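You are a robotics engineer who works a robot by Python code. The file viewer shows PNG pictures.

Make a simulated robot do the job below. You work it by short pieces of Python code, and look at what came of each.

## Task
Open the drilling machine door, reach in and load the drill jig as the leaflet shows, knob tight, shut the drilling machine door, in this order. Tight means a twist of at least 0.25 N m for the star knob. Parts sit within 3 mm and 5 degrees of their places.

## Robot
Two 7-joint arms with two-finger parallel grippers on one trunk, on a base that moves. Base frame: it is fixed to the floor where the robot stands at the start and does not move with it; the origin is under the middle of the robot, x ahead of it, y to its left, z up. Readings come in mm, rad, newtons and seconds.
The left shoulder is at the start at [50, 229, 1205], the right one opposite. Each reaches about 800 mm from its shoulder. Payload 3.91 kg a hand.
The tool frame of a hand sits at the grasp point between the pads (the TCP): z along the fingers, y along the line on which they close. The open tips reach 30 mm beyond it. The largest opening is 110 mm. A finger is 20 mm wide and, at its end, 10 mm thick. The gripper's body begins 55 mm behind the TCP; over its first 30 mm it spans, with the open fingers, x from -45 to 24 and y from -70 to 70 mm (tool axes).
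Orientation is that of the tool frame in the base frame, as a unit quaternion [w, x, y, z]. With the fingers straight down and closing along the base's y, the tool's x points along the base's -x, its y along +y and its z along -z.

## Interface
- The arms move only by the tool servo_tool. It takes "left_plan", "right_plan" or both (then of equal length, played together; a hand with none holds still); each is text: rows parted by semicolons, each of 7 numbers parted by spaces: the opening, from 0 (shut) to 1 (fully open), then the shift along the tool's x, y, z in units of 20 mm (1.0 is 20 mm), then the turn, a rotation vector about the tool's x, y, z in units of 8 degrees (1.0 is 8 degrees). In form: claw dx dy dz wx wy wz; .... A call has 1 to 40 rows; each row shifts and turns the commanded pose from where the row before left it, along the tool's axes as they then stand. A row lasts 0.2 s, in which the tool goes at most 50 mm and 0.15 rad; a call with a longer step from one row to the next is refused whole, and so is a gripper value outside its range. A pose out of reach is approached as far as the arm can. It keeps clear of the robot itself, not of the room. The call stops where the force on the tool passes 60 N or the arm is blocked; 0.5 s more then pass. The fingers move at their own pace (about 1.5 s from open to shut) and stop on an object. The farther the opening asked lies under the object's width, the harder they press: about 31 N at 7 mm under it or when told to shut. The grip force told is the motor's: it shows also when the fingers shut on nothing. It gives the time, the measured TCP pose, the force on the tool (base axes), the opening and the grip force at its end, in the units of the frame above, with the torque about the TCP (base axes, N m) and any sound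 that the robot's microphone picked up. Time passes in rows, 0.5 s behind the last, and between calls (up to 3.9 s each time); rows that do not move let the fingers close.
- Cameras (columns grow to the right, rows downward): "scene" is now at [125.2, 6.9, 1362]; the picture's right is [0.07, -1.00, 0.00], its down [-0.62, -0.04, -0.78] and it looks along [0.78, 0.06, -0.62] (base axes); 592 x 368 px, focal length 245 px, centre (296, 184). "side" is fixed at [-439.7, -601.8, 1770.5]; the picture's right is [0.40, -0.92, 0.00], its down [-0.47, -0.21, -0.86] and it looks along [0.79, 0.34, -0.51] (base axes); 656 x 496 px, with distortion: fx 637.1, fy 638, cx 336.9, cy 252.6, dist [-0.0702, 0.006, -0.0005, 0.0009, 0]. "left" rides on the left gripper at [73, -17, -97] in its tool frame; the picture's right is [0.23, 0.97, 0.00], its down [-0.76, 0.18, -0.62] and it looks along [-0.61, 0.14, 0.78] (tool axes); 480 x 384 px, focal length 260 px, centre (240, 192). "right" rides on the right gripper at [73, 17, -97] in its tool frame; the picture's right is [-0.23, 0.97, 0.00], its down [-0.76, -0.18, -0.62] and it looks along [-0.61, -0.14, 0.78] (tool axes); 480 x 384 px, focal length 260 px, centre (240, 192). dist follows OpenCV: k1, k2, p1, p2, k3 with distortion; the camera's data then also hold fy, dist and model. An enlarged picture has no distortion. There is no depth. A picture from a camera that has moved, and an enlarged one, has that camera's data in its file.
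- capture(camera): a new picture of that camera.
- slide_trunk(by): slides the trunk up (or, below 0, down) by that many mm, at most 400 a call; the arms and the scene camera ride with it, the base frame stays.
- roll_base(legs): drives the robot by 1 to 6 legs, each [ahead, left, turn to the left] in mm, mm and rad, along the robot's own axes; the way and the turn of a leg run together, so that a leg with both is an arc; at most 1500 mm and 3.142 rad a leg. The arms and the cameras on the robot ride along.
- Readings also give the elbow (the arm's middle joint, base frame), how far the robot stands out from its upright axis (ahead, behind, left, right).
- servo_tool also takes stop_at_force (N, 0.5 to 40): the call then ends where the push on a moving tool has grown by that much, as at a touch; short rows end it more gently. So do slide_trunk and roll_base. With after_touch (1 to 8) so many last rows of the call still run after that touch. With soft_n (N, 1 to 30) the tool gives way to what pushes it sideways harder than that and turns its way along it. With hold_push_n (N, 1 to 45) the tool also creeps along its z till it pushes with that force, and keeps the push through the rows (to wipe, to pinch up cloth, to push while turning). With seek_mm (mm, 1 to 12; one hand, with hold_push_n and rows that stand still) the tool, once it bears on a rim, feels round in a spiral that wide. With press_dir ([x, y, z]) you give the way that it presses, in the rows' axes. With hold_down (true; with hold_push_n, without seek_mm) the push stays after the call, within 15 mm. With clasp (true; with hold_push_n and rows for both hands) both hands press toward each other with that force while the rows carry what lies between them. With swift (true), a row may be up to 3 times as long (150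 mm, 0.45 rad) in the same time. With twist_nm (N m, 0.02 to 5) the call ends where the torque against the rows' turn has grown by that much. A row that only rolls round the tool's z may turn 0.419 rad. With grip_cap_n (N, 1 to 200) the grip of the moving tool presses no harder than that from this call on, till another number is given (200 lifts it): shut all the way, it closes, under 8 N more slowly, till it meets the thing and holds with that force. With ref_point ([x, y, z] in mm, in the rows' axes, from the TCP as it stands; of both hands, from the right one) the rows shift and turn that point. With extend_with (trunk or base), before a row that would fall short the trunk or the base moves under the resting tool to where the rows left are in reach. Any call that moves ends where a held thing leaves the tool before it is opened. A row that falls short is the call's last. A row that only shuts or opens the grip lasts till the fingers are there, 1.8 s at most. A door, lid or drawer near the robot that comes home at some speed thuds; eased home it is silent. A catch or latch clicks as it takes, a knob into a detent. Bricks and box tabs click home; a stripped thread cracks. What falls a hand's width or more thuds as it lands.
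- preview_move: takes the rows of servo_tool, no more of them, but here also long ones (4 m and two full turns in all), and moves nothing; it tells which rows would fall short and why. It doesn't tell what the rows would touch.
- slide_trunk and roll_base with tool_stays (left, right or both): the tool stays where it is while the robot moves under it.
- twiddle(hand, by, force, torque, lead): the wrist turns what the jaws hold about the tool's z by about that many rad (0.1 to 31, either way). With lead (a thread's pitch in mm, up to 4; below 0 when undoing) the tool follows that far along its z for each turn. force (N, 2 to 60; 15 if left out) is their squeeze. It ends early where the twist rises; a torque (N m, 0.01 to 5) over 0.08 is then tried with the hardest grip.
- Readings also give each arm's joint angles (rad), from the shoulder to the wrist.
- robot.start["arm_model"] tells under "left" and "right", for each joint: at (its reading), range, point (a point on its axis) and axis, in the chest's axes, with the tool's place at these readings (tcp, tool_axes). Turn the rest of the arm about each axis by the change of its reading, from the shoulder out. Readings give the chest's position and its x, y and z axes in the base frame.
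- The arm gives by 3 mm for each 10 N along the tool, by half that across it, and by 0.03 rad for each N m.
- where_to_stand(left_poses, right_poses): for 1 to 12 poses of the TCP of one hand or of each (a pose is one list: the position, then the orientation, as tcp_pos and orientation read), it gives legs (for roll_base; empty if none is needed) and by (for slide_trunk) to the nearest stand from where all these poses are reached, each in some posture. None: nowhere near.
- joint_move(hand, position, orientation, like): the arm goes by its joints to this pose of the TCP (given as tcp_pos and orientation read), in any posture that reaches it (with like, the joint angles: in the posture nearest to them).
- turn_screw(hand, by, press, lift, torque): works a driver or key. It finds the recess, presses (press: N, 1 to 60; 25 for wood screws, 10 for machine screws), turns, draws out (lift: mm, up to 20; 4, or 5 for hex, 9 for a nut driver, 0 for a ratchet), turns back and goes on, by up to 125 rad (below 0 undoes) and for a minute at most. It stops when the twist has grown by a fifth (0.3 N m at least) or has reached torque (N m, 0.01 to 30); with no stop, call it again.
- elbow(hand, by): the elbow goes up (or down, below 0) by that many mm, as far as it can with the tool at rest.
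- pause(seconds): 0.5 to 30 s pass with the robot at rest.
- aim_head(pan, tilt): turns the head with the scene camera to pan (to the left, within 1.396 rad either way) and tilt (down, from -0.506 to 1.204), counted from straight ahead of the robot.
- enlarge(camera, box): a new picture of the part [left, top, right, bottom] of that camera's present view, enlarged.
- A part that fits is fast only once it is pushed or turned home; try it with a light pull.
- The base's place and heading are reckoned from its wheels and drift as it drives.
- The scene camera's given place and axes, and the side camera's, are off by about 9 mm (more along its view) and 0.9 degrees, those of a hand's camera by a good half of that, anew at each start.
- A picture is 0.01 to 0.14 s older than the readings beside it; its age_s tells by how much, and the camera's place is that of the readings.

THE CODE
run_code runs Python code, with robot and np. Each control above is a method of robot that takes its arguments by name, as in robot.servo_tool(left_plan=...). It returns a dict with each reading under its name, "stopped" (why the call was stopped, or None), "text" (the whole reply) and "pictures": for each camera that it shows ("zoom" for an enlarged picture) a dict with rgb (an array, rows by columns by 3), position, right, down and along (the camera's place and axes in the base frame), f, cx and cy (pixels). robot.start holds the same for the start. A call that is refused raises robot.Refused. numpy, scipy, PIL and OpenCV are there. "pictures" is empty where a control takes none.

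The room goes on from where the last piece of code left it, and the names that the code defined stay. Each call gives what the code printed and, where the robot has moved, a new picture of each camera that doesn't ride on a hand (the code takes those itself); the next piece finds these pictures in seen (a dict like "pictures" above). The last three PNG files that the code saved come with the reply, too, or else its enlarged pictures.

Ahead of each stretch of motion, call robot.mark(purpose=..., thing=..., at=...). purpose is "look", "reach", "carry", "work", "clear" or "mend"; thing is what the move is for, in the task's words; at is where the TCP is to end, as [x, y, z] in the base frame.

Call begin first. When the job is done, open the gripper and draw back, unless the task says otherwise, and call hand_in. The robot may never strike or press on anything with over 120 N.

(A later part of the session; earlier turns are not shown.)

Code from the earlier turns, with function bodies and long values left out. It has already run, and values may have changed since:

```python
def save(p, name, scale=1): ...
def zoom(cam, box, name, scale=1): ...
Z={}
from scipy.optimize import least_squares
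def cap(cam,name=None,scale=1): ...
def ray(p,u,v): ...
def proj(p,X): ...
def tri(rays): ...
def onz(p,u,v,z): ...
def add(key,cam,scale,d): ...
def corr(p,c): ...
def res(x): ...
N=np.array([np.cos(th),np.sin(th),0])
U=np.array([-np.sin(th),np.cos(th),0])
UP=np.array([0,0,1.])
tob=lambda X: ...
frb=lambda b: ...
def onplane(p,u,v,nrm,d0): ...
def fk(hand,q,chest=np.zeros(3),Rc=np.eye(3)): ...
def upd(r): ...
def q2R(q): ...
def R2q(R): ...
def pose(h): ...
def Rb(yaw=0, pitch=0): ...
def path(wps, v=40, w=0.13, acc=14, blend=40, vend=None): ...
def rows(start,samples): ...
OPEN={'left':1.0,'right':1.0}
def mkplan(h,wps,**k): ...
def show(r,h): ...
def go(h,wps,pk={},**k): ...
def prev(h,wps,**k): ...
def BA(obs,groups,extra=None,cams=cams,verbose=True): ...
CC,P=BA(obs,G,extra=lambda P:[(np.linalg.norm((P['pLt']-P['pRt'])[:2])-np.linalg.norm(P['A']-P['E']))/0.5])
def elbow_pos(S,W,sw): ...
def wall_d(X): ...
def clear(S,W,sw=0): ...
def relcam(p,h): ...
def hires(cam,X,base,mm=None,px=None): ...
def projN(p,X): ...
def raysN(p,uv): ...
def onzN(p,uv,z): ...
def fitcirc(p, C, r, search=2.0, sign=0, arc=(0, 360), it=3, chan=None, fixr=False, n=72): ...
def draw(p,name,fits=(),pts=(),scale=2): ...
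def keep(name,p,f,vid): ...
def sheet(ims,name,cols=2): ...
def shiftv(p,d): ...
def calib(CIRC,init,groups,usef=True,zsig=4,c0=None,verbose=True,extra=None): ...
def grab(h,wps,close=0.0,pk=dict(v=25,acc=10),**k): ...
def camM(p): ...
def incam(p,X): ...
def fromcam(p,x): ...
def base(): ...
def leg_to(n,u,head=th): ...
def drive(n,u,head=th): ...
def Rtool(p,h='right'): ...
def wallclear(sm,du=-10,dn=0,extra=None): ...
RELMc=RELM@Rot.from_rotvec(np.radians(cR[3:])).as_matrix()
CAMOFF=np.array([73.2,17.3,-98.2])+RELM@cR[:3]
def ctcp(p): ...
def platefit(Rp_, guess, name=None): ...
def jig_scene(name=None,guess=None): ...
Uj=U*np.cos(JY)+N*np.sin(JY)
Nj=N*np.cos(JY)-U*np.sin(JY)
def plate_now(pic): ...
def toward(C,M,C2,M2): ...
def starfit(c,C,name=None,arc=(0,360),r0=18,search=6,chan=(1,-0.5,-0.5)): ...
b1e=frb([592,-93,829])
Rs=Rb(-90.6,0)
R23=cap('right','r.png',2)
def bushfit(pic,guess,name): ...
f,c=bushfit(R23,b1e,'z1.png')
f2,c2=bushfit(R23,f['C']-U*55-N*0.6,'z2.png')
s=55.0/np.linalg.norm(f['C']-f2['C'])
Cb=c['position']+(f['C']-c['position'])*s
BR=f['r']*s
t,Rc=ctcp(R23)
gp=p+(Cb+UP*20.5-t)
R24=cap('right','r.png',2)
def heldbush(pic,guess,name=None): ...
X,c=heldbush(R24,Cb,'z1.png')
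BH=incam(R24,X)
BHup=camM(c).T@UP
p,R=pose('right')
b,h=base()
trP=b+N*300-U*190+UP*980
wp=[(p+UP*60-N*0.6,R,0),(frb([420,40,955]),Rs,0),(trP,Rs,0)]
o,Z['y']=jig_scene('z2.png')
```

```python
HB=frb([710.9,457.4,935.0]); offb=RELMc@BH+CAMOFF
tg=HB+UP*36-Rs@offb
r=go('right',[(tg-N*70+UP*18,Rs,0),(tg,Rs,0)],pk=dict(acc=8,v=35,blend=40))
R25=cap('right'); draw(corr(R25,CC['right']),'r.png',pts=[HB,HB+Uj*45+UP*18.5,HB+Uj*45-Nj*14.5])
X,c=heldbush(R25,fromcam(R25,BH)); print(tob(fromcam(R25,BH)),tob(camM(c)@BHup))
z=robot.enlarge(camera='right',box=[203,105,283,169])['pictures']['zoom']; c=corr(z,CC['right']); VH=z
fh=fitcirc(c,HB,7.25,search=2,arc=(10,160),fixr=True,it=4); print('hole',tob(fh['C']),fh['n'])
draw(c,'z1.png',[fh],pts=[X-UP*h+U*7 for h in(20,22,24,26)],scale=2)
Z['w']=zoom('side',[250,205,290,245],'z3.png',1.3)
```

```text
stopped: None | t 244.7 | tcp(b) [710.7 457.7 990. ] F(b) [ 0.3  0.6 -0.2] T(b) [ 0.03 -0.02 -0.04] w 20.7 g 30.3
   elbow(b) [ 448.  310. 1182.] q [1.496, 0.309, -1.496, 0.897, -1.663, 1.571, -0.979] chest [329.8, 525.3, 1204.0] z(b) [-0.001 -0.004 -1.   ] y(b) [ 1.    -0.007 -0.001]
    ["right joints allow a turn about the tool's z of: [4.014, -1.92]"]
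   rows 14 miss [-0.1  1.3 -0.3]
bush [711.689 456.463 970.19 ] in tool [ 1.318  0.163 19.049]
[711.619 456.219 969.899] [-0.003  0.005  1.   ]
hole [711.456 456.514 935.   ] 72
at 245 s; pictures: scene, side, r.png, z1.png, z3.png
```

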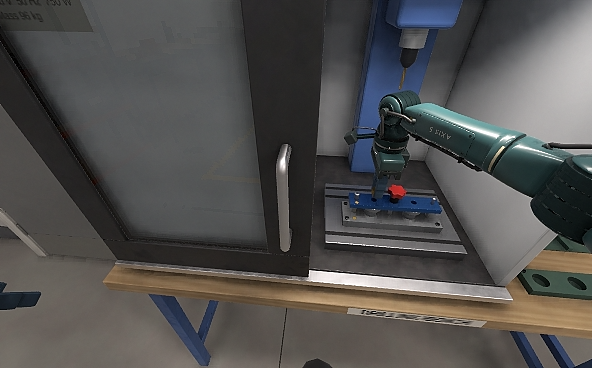

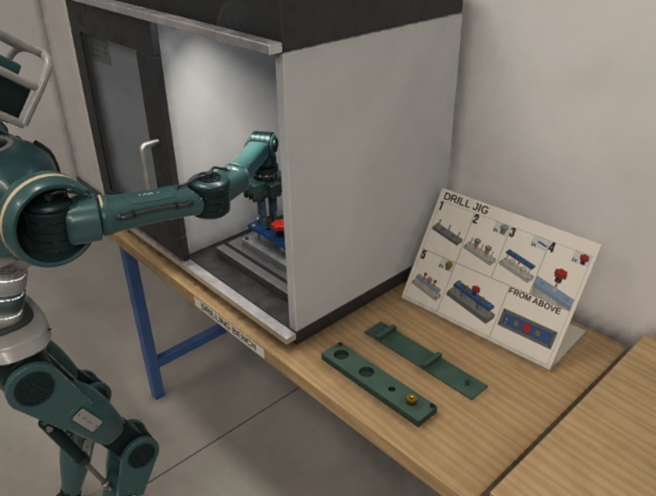

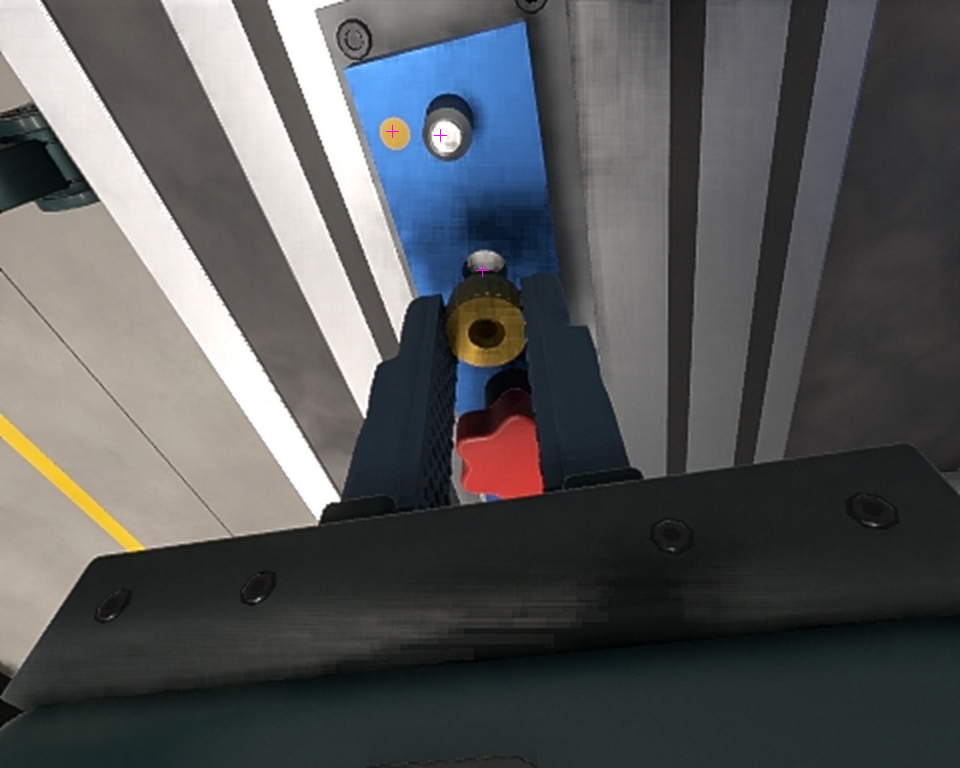

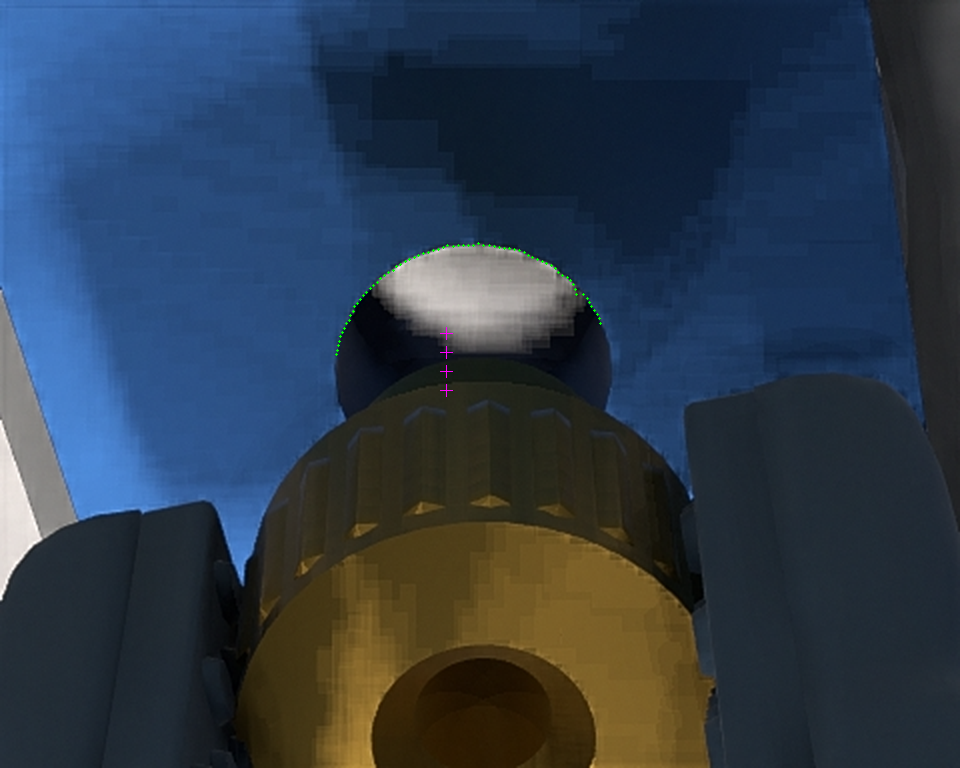

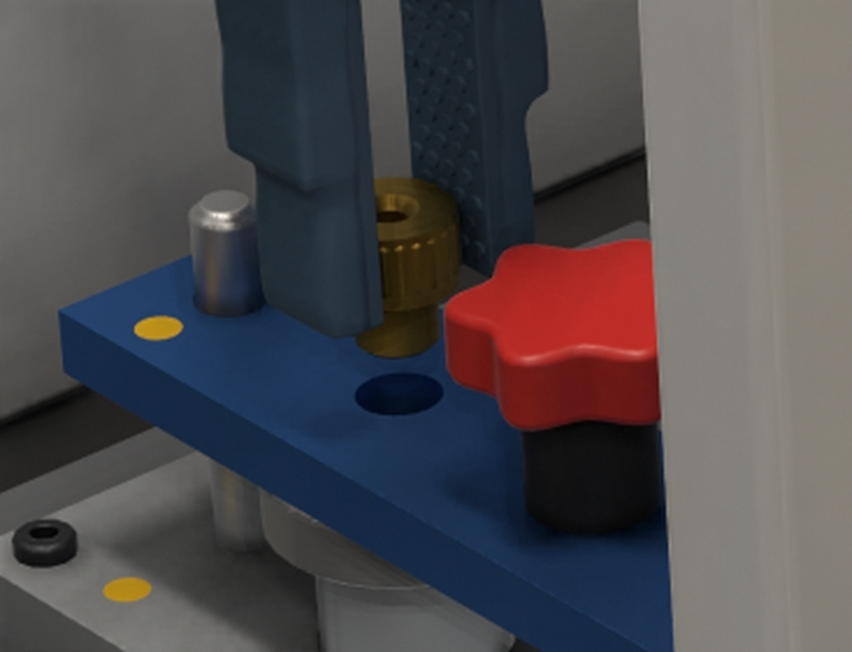

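```python
p,R=pose('right'); z0=R25['position'][2]
d=frb([-0.3,0.1,0])
r=go('right',[(p+d-UP*4,R,0.0),(p+d-UP*26,R,0.0)],pk=dict(v=4,acc=3,blend=1),stop_at_force=7)
R26=cap('right','r.png',2); print('sank',z0-R26['position'][2],tob(fromcam(R26,BH)))
Z['w']=zoom('side',[250,205,290,245],'z3.png',1.3)
```

```text
stopped: stopped in row 8 (right hand): the force on the tool changed by as much as was asked; the commanded pose now lies on the row's line, as far along as the tool got | t 247.1 | tcp(b) [710.1 456.  968.8] F(b) [ 1.  -0.6 -0.5] T(b) [ 0.02 -0.    0.03] w 20.7 g 30.7
   elbow(b) [ 450.  311. 1172.] q [1.463, 0.304, -1.504, 0.887, -1.676, 1.534, -0.981] chest [329.7, 525.3, 1203.9] z(b) [-0.001 -0.004 -1.   ] y(b) [ 1.    -0.007 -0.001]
    ["right joints allow a turn about the tool's z of: [4.014, -1.92]", "stopped in row 8 (right hand): the force on the tool changed by as much as was asked; the commanded pose now lies on the row's line, as far along as the tool got"]
   rows 8 miss [-0.3 -1.8  4.8]
sank 21.0 [709.343 458.459 948.827]
at 247 s; pictures: scene, side, r.png, z3.png
```

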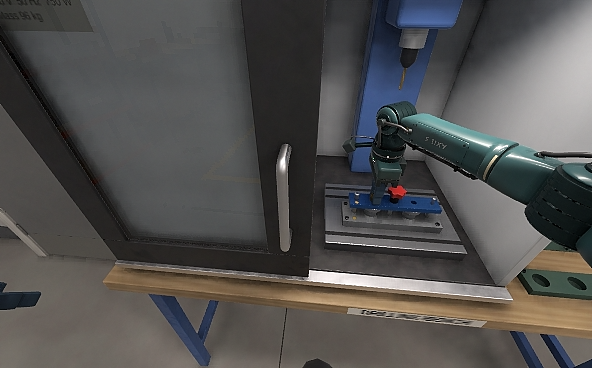

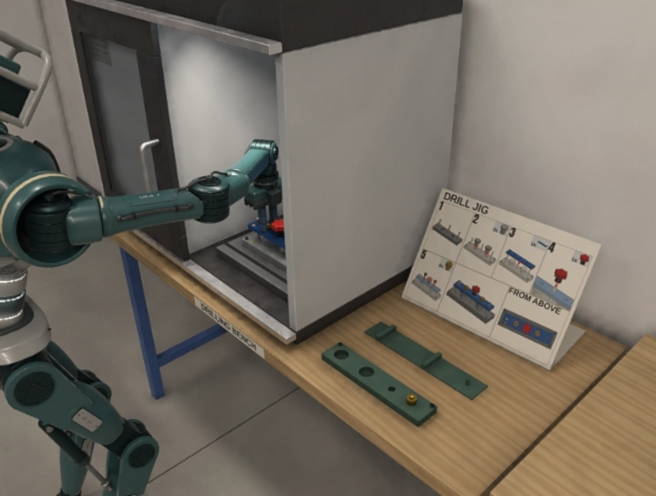

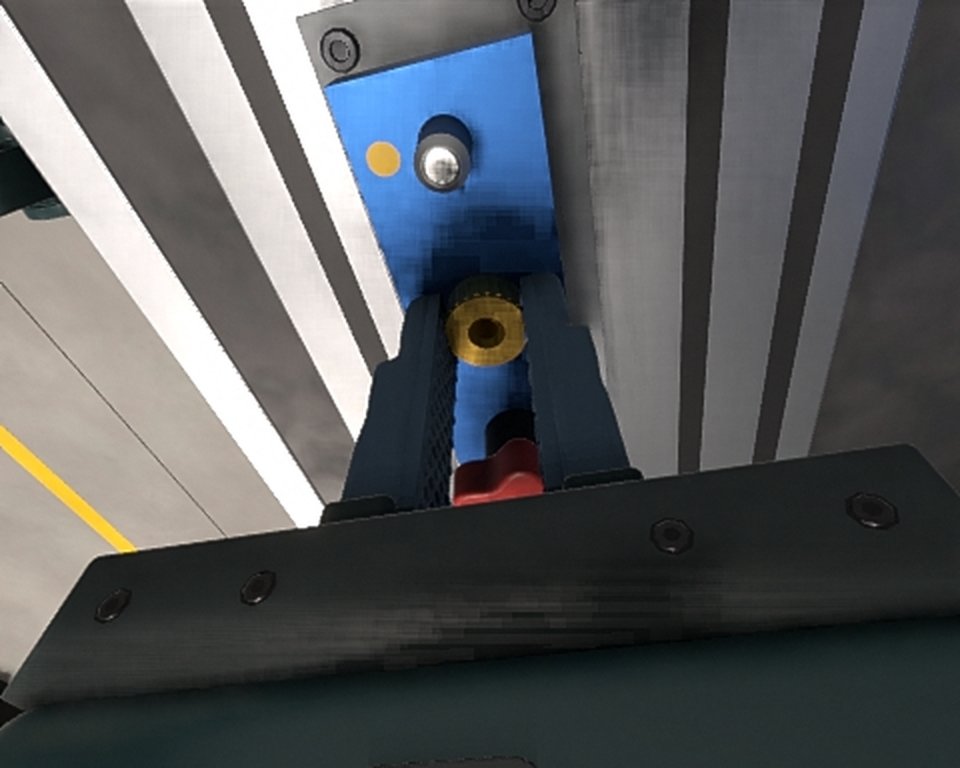

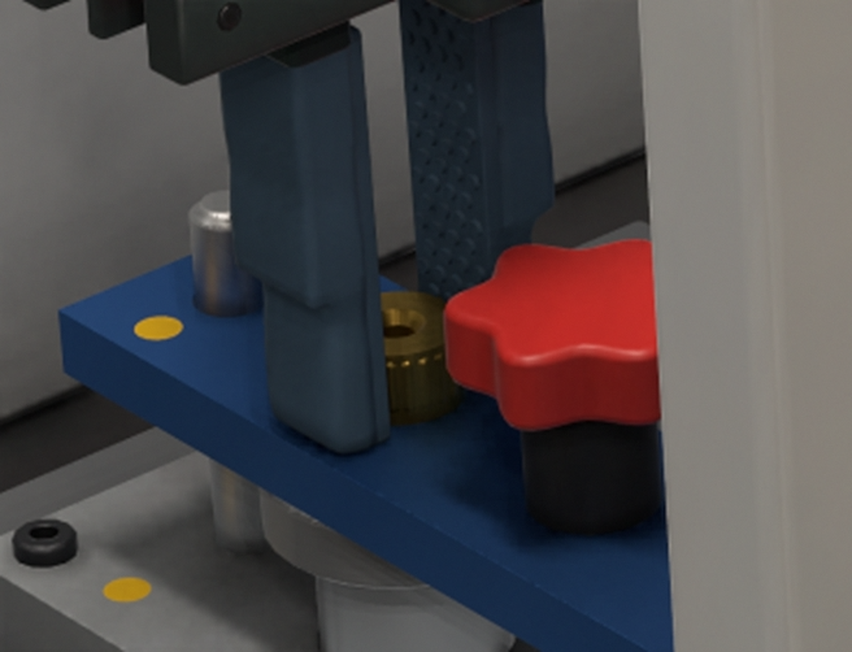

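```python
p,R=pose('right'); b,h=base()
tr=b+N*300-U*190+UP*975
robot.mark(purpose='clear',thing='first drill bush',at=list(tr))
sm=[(p,R,0.33)]+path([(p,R,0.33),(p+UP*50,R,0.34),(frb([600,445,1010]),Rs,0.36),(tr,Rs,0.38)],blend=35)
r=upd(robot.servo_tool(right_plan=rows((p,R),sm))); OPEN['right']=0.38; show(r,'right')
Z['v']=zoom('scene',[345,175,445,237],'z1.png',2)
robot.mark(purpose='reach',thing='second drill bush',at=list(frb([590,-150,848])))
r=drive(102,385)
Z['w']=zoom('side',[250,205,290,245],'z3.png',1.3)
```

```text
stopped: None | t 250.3 | tcp(b) [397.2 427.6 975.6] F(b) [0.5 0.5 0.2] T(b) [ 0.03 -0.02  0.02] w 40.2 g 0.1
   elbow(b) [ 330.  132. 1170.] q [1.356, 1.002, -1.508, 2.409, -1.735, 1.574, -0.152] chest [330.7, 525.4, 1204.1] z(b) [-0.001  0.003 -1.   ] y(b) [ 1.    -0.017 -0.001]
    ["right joints allow a turn about the tool's z of: [3.142, -2.793]"]
leg [   3.115 -230.26     0.003] base(b) [104.  384.3   0. ] heading off 0.02 [356.0, 295.0, 544.0, 538.0]
stopped: None | t 253.0 | tcp(b) [403.2 199.4 975.6] F(b) [ 0.4  0.6 -0.1] T(b) [-0.    0.03 -0.02] w 40.2 g 0.1
   elbow(b) [ 334.  -92. 1165.] q [1.356, 1.002, -1.508, 2.407, -1.733, 1.574, -0.155] chest [246.8, 315.1, 1205.3] z(b) [-0.002  0.001 -1.   ] y(b) [ 1.    -0.01  -0.002]
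at 253 s; pictures: scene, side, z1.png, z3.png
```

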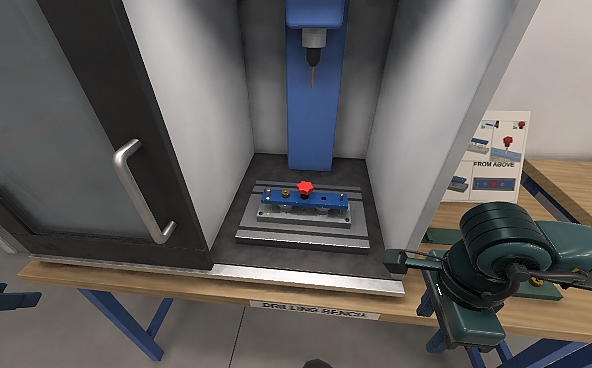

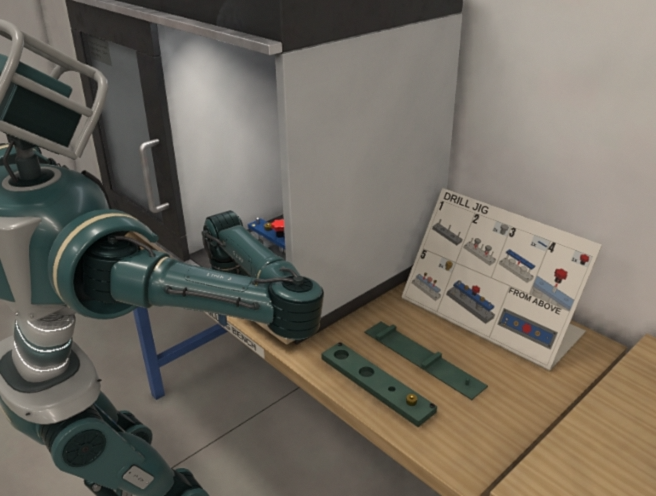

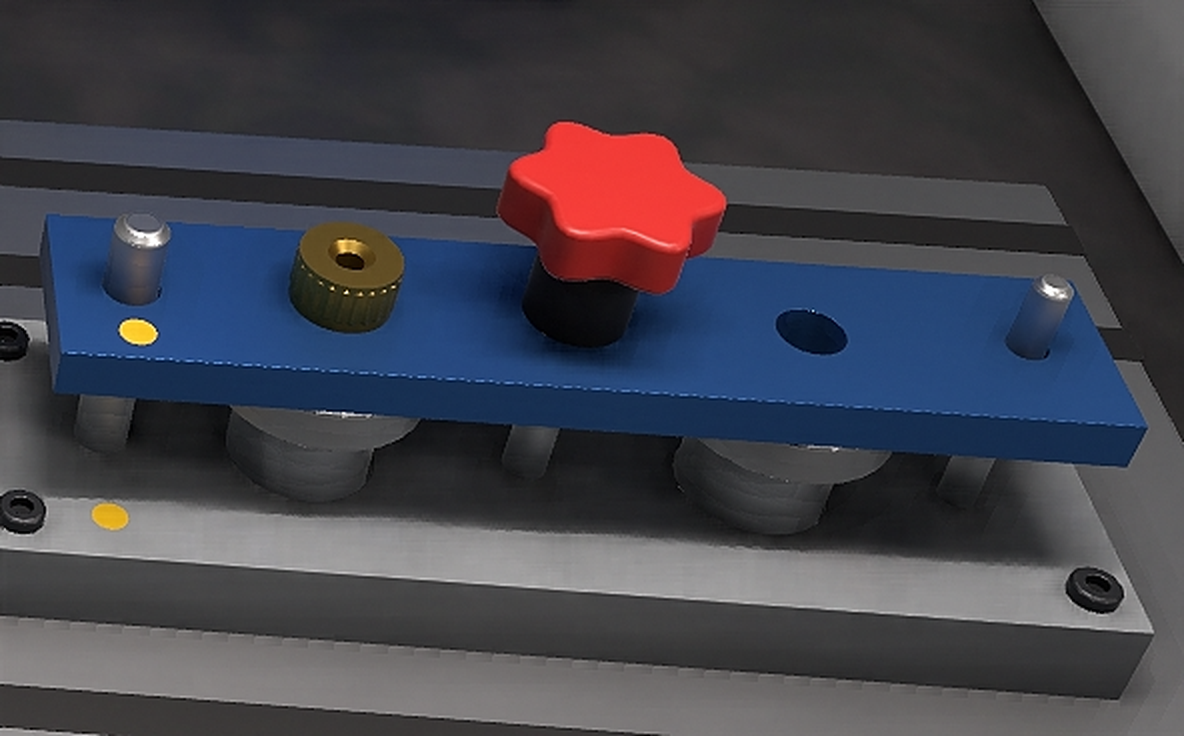

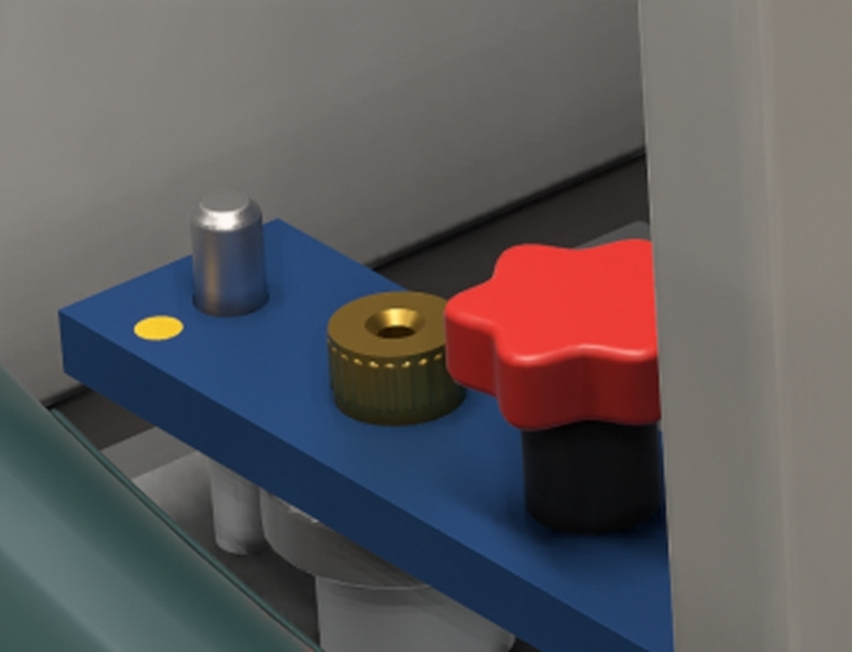

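```python
p,R=pose('right'); b2e=frb([590.3,-150,827.5])
wp=[(frb([425,15,955]),Rs,0.38),(b2e+UP*70,Rs,0.36)]
print(wallclear(path([(p,R,0.38)]+wp,blend=90),du=-14)); prev('right',wp+[(b2e+UP*18,Rs,0.33)],blend=90)
r=go('right',wp,pk=dict(blend=90))
R27=cap('right','r.png',2)
f,c=bushfit(R27,b2e,'z1.png'); Cb=c['position']+(f['C']-c['position'])*BR/f['r']; print(tob(Cb),tob(ctcp(R27)[0]))
```

```text
[ 69  66  63  77  80  79  88 104 125 150 175 199 214 220]
15 every row is in reach
stopped: None | t 256.4 | tcp(b) [ 589.8 -149.4  897.1] F(b) [-0.4  0.8  0.1] T(b) [ 0.02 -0.01 -0.02] w 39.5 g 0.1
   elbow(b) [ 302. -114. 1164.] q [1.288, 1.122, -1.536, 1.061, -1.566, 1.318, -1.62] chest [246.5, 314.1, 1202.4] z(b) [ 0.001  0.004 -1.   ] y(b) [ 1.    -0.012  0.001]
    ["right joints allow a turn about the tool's z of: [4.538, -1.396]"]
   rows 14 miss [-0.5  0.6 -0.4]
top [ 589.126 -147.773  827.5  ] 11.041245284078505 72
by size [ 589.19  -147.503  828.117]
[ 589.219 -147.378  828.403] [ 589.622 -150.548  895.53 ]
at 256 s; pictures: scene, side, r.png, z1.png
```

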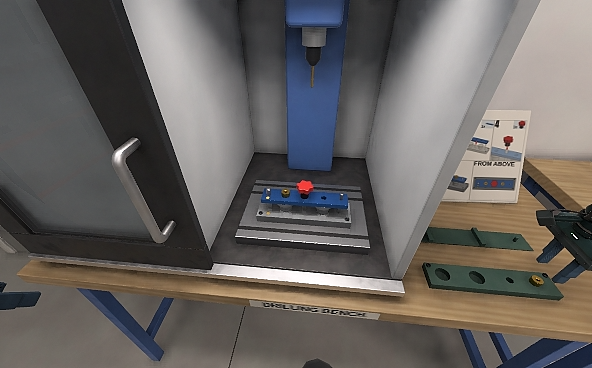

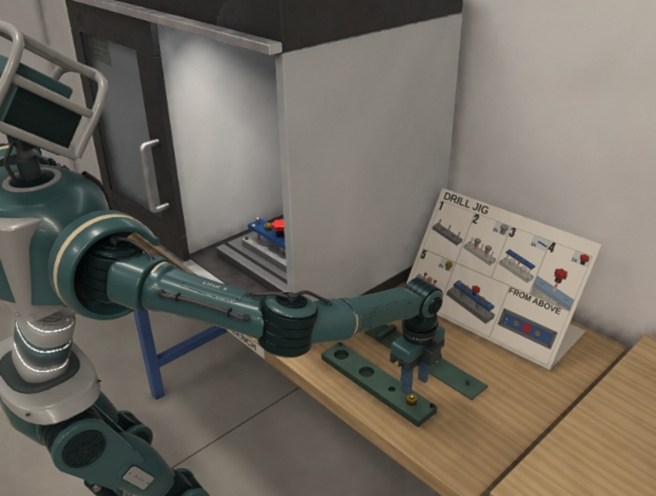

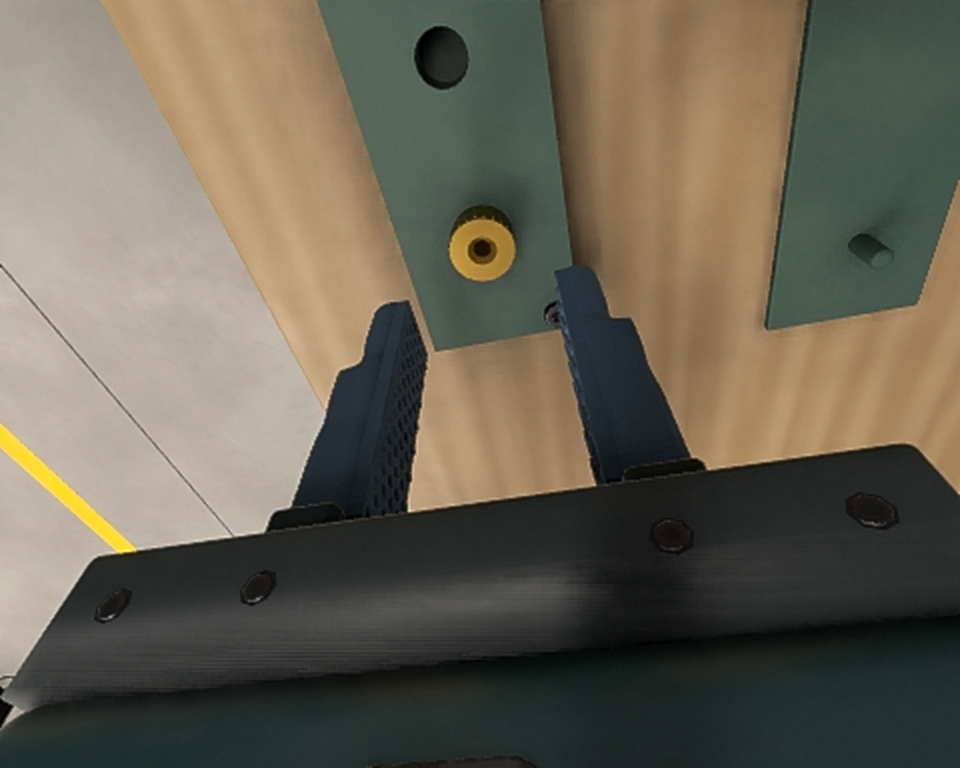

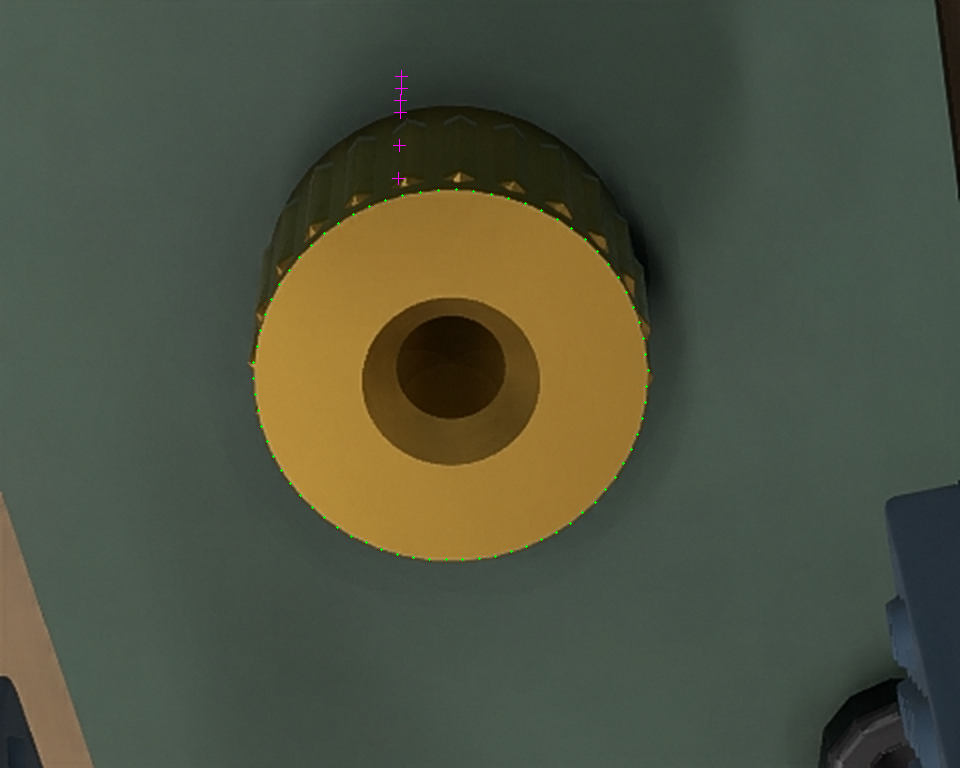

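```python
t,Rc=ctcp(R27); p,R=pose('right')
gp=p+(Cb+UP*21-t); print(tob(gp-p))
r=grab('right',[(gp+UP*25,Rs,0.33),(gp,Rs,0.31)],pk=dict(v=20,acc=7))
R28=cap('right','r.png',2)
X,c=heldbush(R28,Cb,'z1.png'); BH=incam(R28,X); BHup=camM(c).T@UP
```

```text
[ -0.402   3.17  -46.126]
stopped: None | t 258.3 | tcp(b) [ 589.4 -148.2  851.5] F(b) [0.4 0.1 0.3] T(b) [-0.    0.03  0.02] w 20.6 g 31.0
   elbow(b) [ 309. -108. 1143.] q [1.201, 1.072, -1.546, 1.0, -1.56, 1.22, -1.632] chest [246.6, 314.1, 1202.4] z(b) [-0.001 -0.004 -1.   ] y(b) [ 1.    -0.01  -0.001]
    ["right joints allow a turn about the tool's z of: [4.538, -1.222]"]
   miss [-0.  -1.9  0.5]
bush [ 590.011 -147.295  828.62 ] in tool [ 1.01   0.061 22.665]
at 258 s; pictures: scene, side, r.png, z1.png
```

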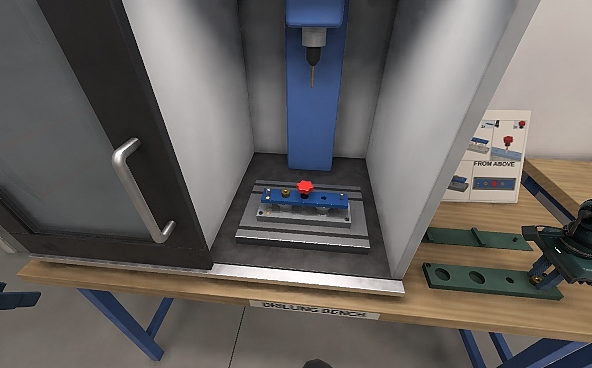

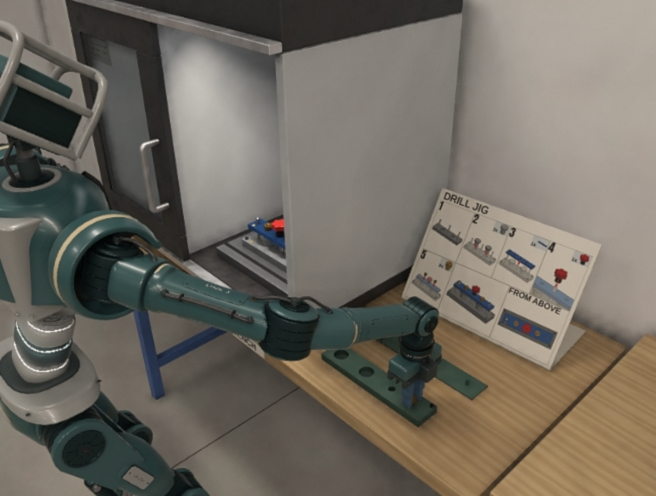

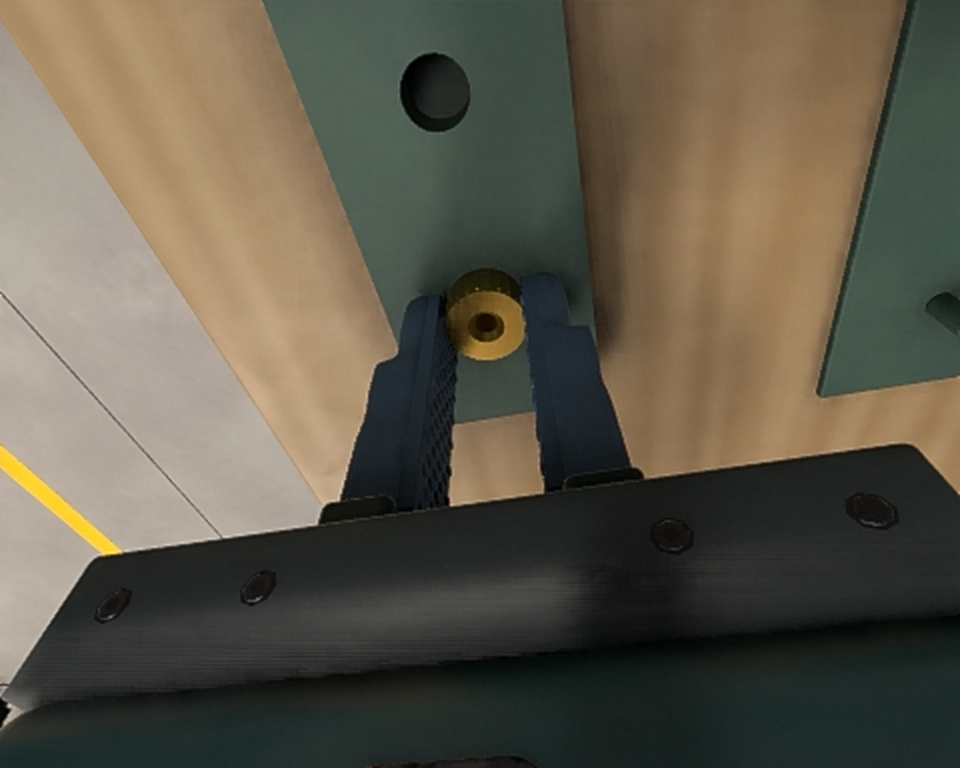

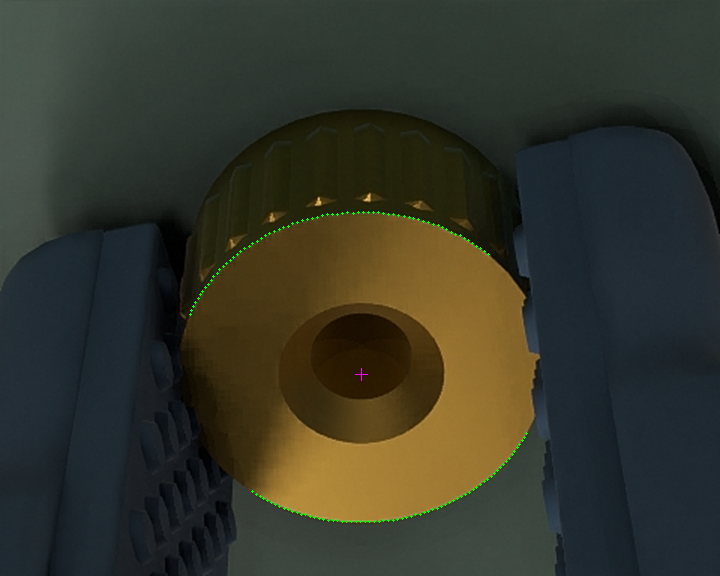

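```python
S=np.array([143,405,1200.])
print([int(clear(S+[0,14,0],np.array([n,u+14,1190.]),0)) for n,u in((450,430),(550,400),(600,385),(650,368),(710,357))])
p,R=pose('right'); b,h=base(); trP=b+N*300-U*190+UP*980
robot.mark(purpose='carry',thing='second drill bush',at=list(frb([710,357,970])))
wp=[(p+UP*60,R,0),(frb([425,15,955]),Rs,0),(trP,Rs,0)]
r=go('right',wp,pk=dict(blend=90,acc=9))
r=drive(93,636)
z=robot.enlarge(camera='scene',box=[345,178,460,245])['pictures']['zoom']; c=corr(z,CC['scene']); Z['y2']=z
cy=corr(Z['y'],CC['scene'])
def yellow(c,X): return fitcirc(c,X,3.9,search=6,sign=1,chan=(-1,0,1),it=5)
a=yellow(cy,frb([685.1,501.8,889.3])); b_=yellow(c,frb([685.1,501.8,889.3])); print(tob(a['C']),tob(b_['C']))
Dp=fitcirc(cy,frb([709,357,935]),7.2,search=4,sign=1,it=5); Dn=fitcirc(c,frb([709,357,935]),7.2,search=6,sign=1,it=5); print(tob(Dp['C']),tob(Dn['C']))
Bp=fitcirc(cy,frb([710,457,935]),7.2,search=4,sign=1,it=5); print(tob(Bp['C']))
draw(c,'z1.png',[b_,Dn])
```

```text
[137, 86, 65, 51, 61]
stopped: None | t 262.0 | tcp(b) [403.9 196.  980.6] F(b) [-0.9  0.5  0.6] T(b) [-0.01  0.02  0.01] w 20.6 g 30.9
   elbow(b) [ 332.  -95. 1168.] q [1.335, 1.011, -1.475, 2.409, -1.728, 1.593, -0.168] chest [244.9, 314.8, 1206.5] z(b) [-0.006  0.002 -1.   ] y(b) [ 1.    -0.012 -0.006]
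    ["right joints allow a turn about the tool's z of: [3.142, -2.793]"]
   rows 16 miss [-0.1  1.9  0.6]
leg [-10.947 251.935  -0.   ] base(b) [ 95.  641.6   0. ] heading off 0.02 [357.0, 295.0, 543.0, 542.0]
stopped: None | t 264.9 | tcp(b) [393.3 449.  979.5] F(b) [ 0.2 -0.  -0.9] T(b) [ 0.02  0.03 -0.01] w 20.6 g 30.9
   elbow(b) [ 322.  158. 1166.] q [1.335, 1.011, -1.475, 2.407, -1.728, 1.593, -0.168] chest [336.9, 551.9, 1207.3] z(b) [-0.006 -0.001 -1.   ] y(b) [ 1.    -0.014 -0.006]
[685.142 501.817 889.3  ] [685.882 502.704 889.3  ]
[708.92  355.793 935.   ] [709.292 356.797 935.   ]
[710.419 456.098 935.   ]
at 265 s; pictures: scene, side, z1.png
```

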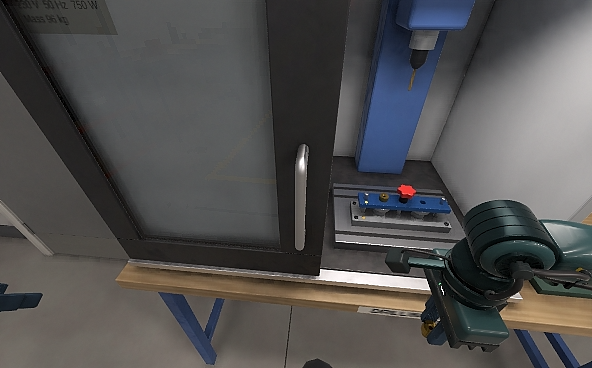

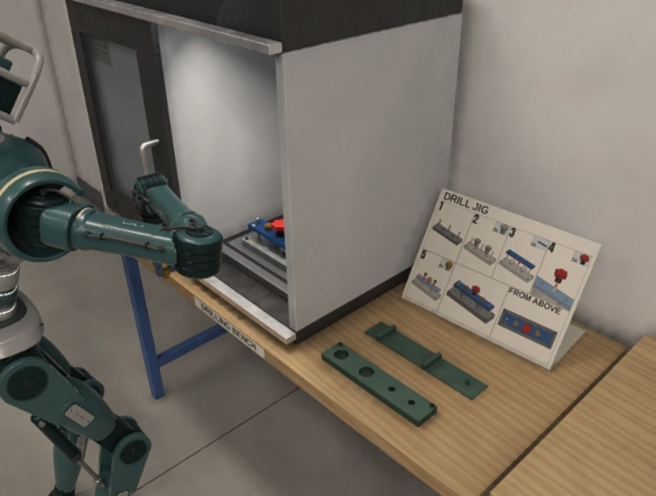

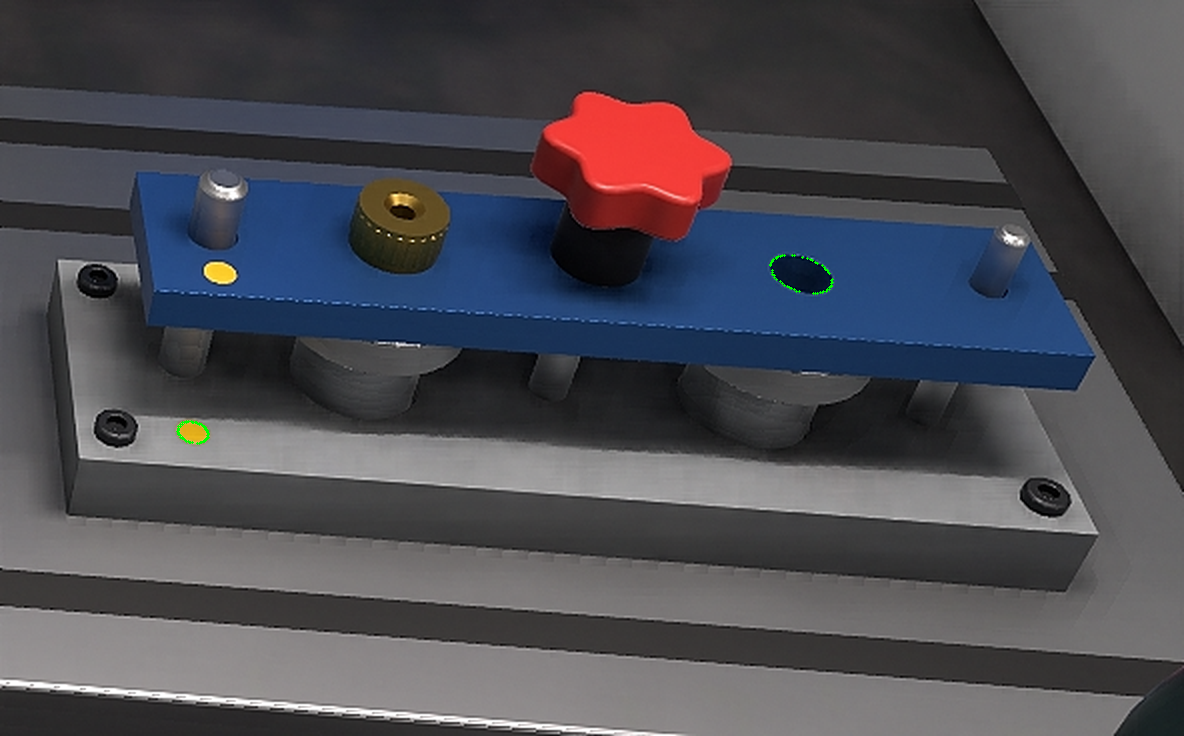

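```python
HD=frb([709.8,357.6,935.0]); offb=RELMc@BH+CAMOFF
tg=HD+UP*36-Rs@offb
r=go('right',[(tg-N*70+U*6+UP*18,Rs,0),(tg,Rs,0)],pk=dict(acc=8,v=35,blend=40))
R29=cap('right'); draw(corr(R29,CC['right']),'r.png',pts=[HD])
X,c=heldbush(R29,fromcam(R29,BH)); print(tob(fromcam(R29,BH)),tob(camM(c)@BHup))
z=robot.enlarge(camera='right',box=[203,105,283,169])['pictures']['zoom']; c=corr(z,CC['right']); VH=z
fh=fitcirc(c,HD,7.25,search=2,arc=(10,160),fixr=True,it=4); print('hole',tob(fh['C']),fh['n'])
draw(c,'z1.png',[fh],pts=[X-UP*h+U*7 for h in(20,22,24,26)],scale=2)
Z['v']=zoom('scene',[385,175,455,220],'z2.png',1.8)
```

```text
stopped: None | t 268.1 | tcp(b) [711.3 357.1 993.6] F(b) [0.8 0.1 0. ] T(b) [-0.03 -0.    0.  ] w 20.6 g 30.5
   elbow(b) [ 420.  275. 1184.] q [1.466, 0.517, -1.428, 0.871, -1.698, 1.581, -1.211] chest [335.6, 551.5, 1208.5] z(b) [-0.002  0.001 -1.   ] y(b) [ 1.    -0.012 -0.002]
    ["right joints allow a turn about the tool's z of: [4.189, -1.745]"]
   rows 14 miss [ 1.6  0.5 -0.1]
bush [709.417 358.334 971.083] in tool [ 0.957  0.055 22.864]
[709.431 358.393 971.277] [ 0.002 -0.004  1.   ]
hole [709.621 358.309 935.   ] 72
at 268 s; pictures: scene, side, r.png, z1.png, z2.png
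```

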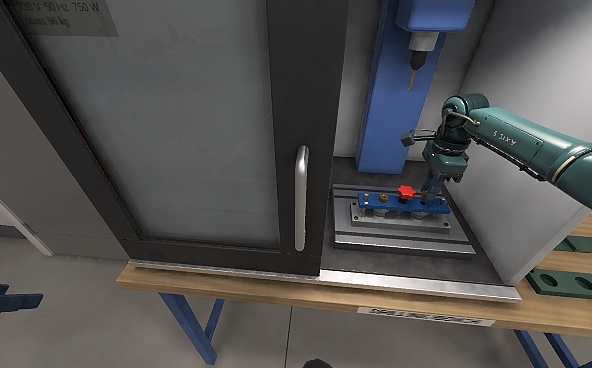

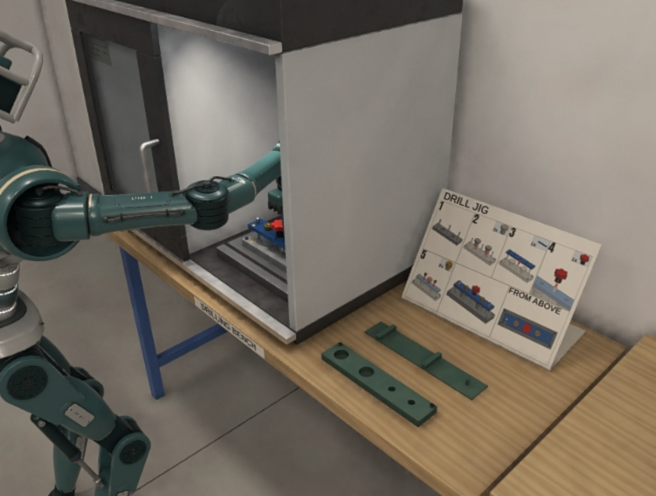

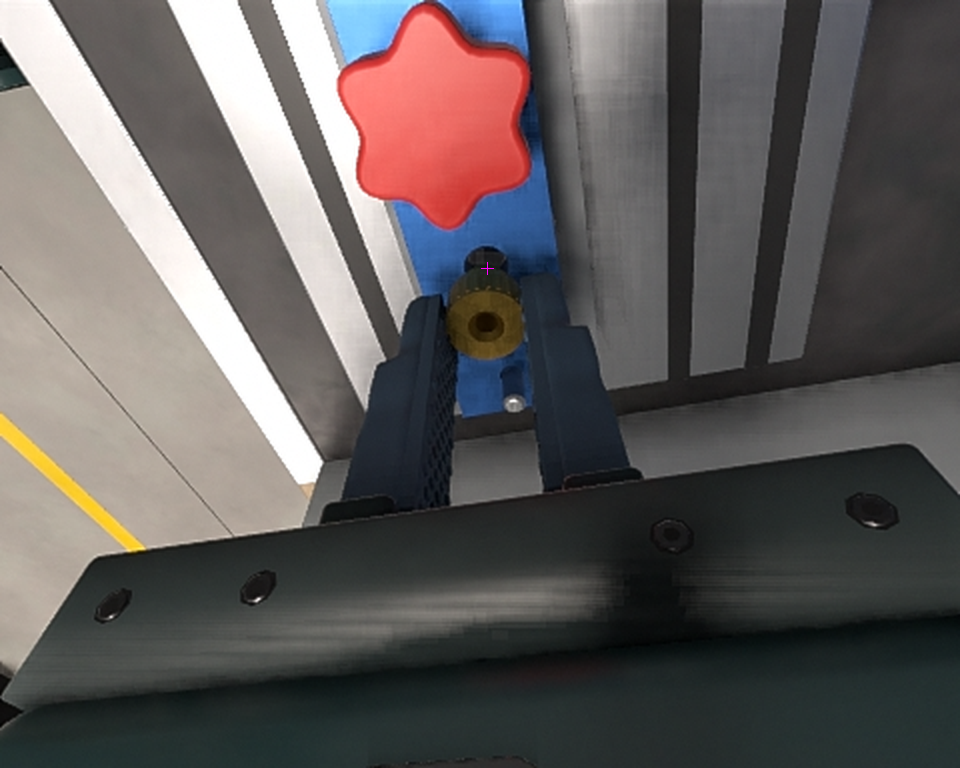

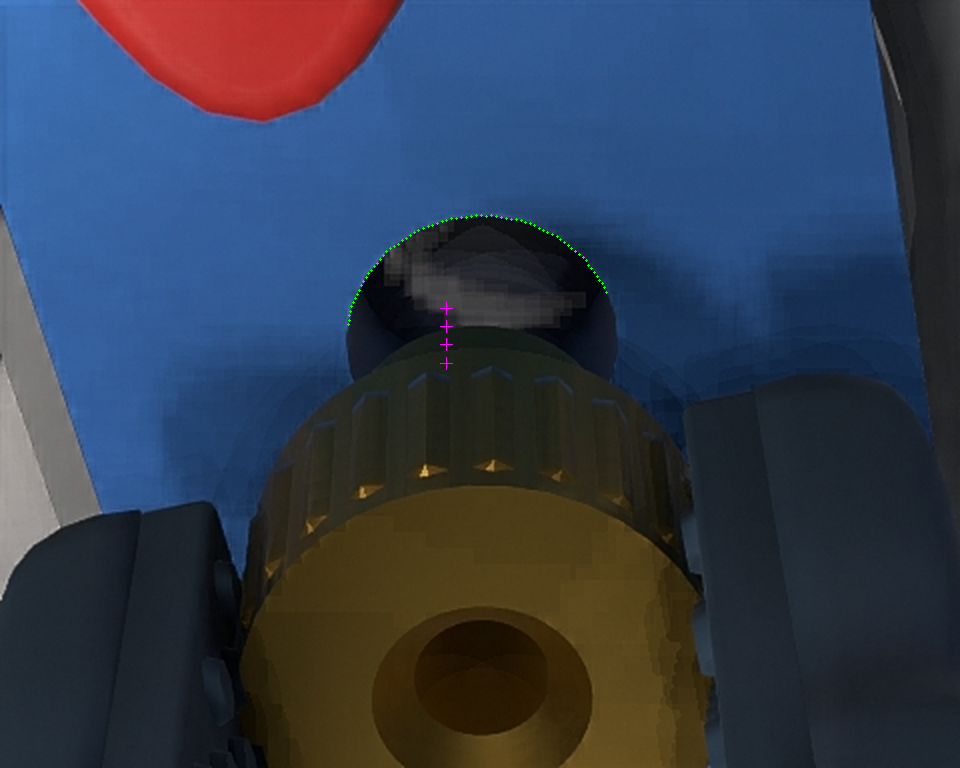

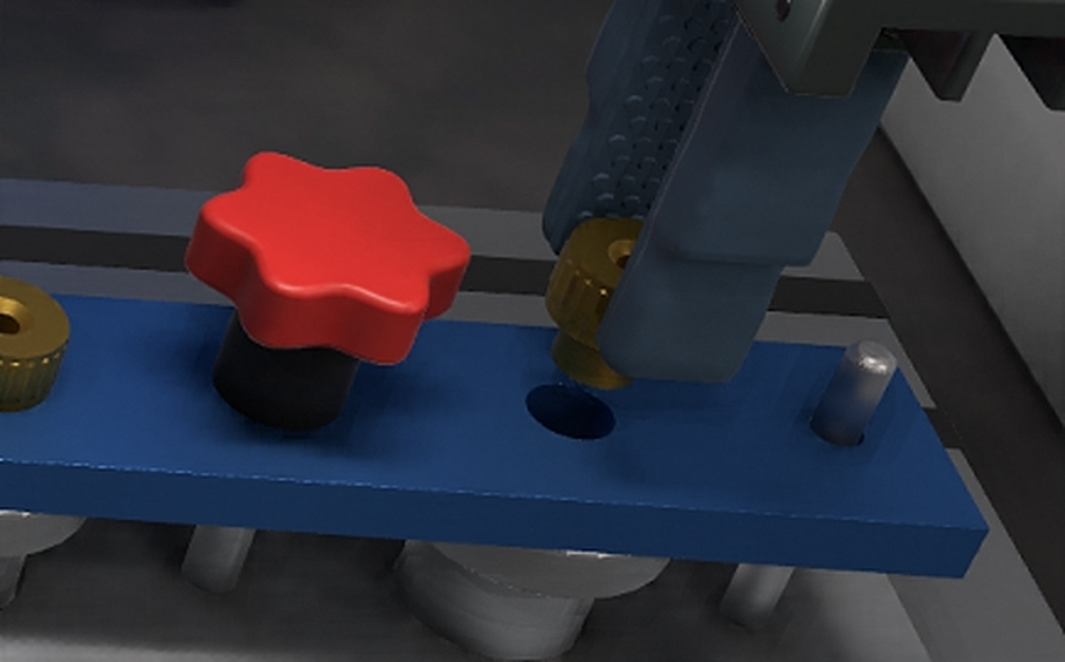

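```python
p,R=pose('right'); z0=R29['position'][2]
d=frb([0.25,-0.1,0])
r=go('right',[(p+d-UP*4,R,0.0),(p+d-UP*26.5,R,0.0)],pk=dict(v=4,acc=3,blend=1),stop_at_force=7)
R30=cap('right','r.png',2); print('sank',z0-R30['position'][2],tob(fromcam(R30,BH)))
Z['v']=zoom('scene',[385,175,455,220],'z2.png',1.8)
```

```text
stopped: None | t 269.9 | tcp(b) [710.7 357.1 970.5] F(b) [-0.8  0.3  5.5] T(b) [-0.01  0.05  0.04] w 20.6 g 31.5
   elbow(b) [ 420.  277. 1174.] q [1.429, 0.51, -1.435, 0.855, -1.707, 1.539, -1.218] chest [335.7, 552.4, 1210.0] z(b) [ 0.001  0.002 -1.   ] y(b) [ 1.    -0.017  0.001]
    ["right joints allow a turn about the tool's z of: [4.189, -1.745]"]
   rows 8 miss [-0.9  0.   3.4]
sank 23.600000000000136 [710.111 358.346 947.486]
at 270 s; pictures: scene, side, r.png, z2.png
```

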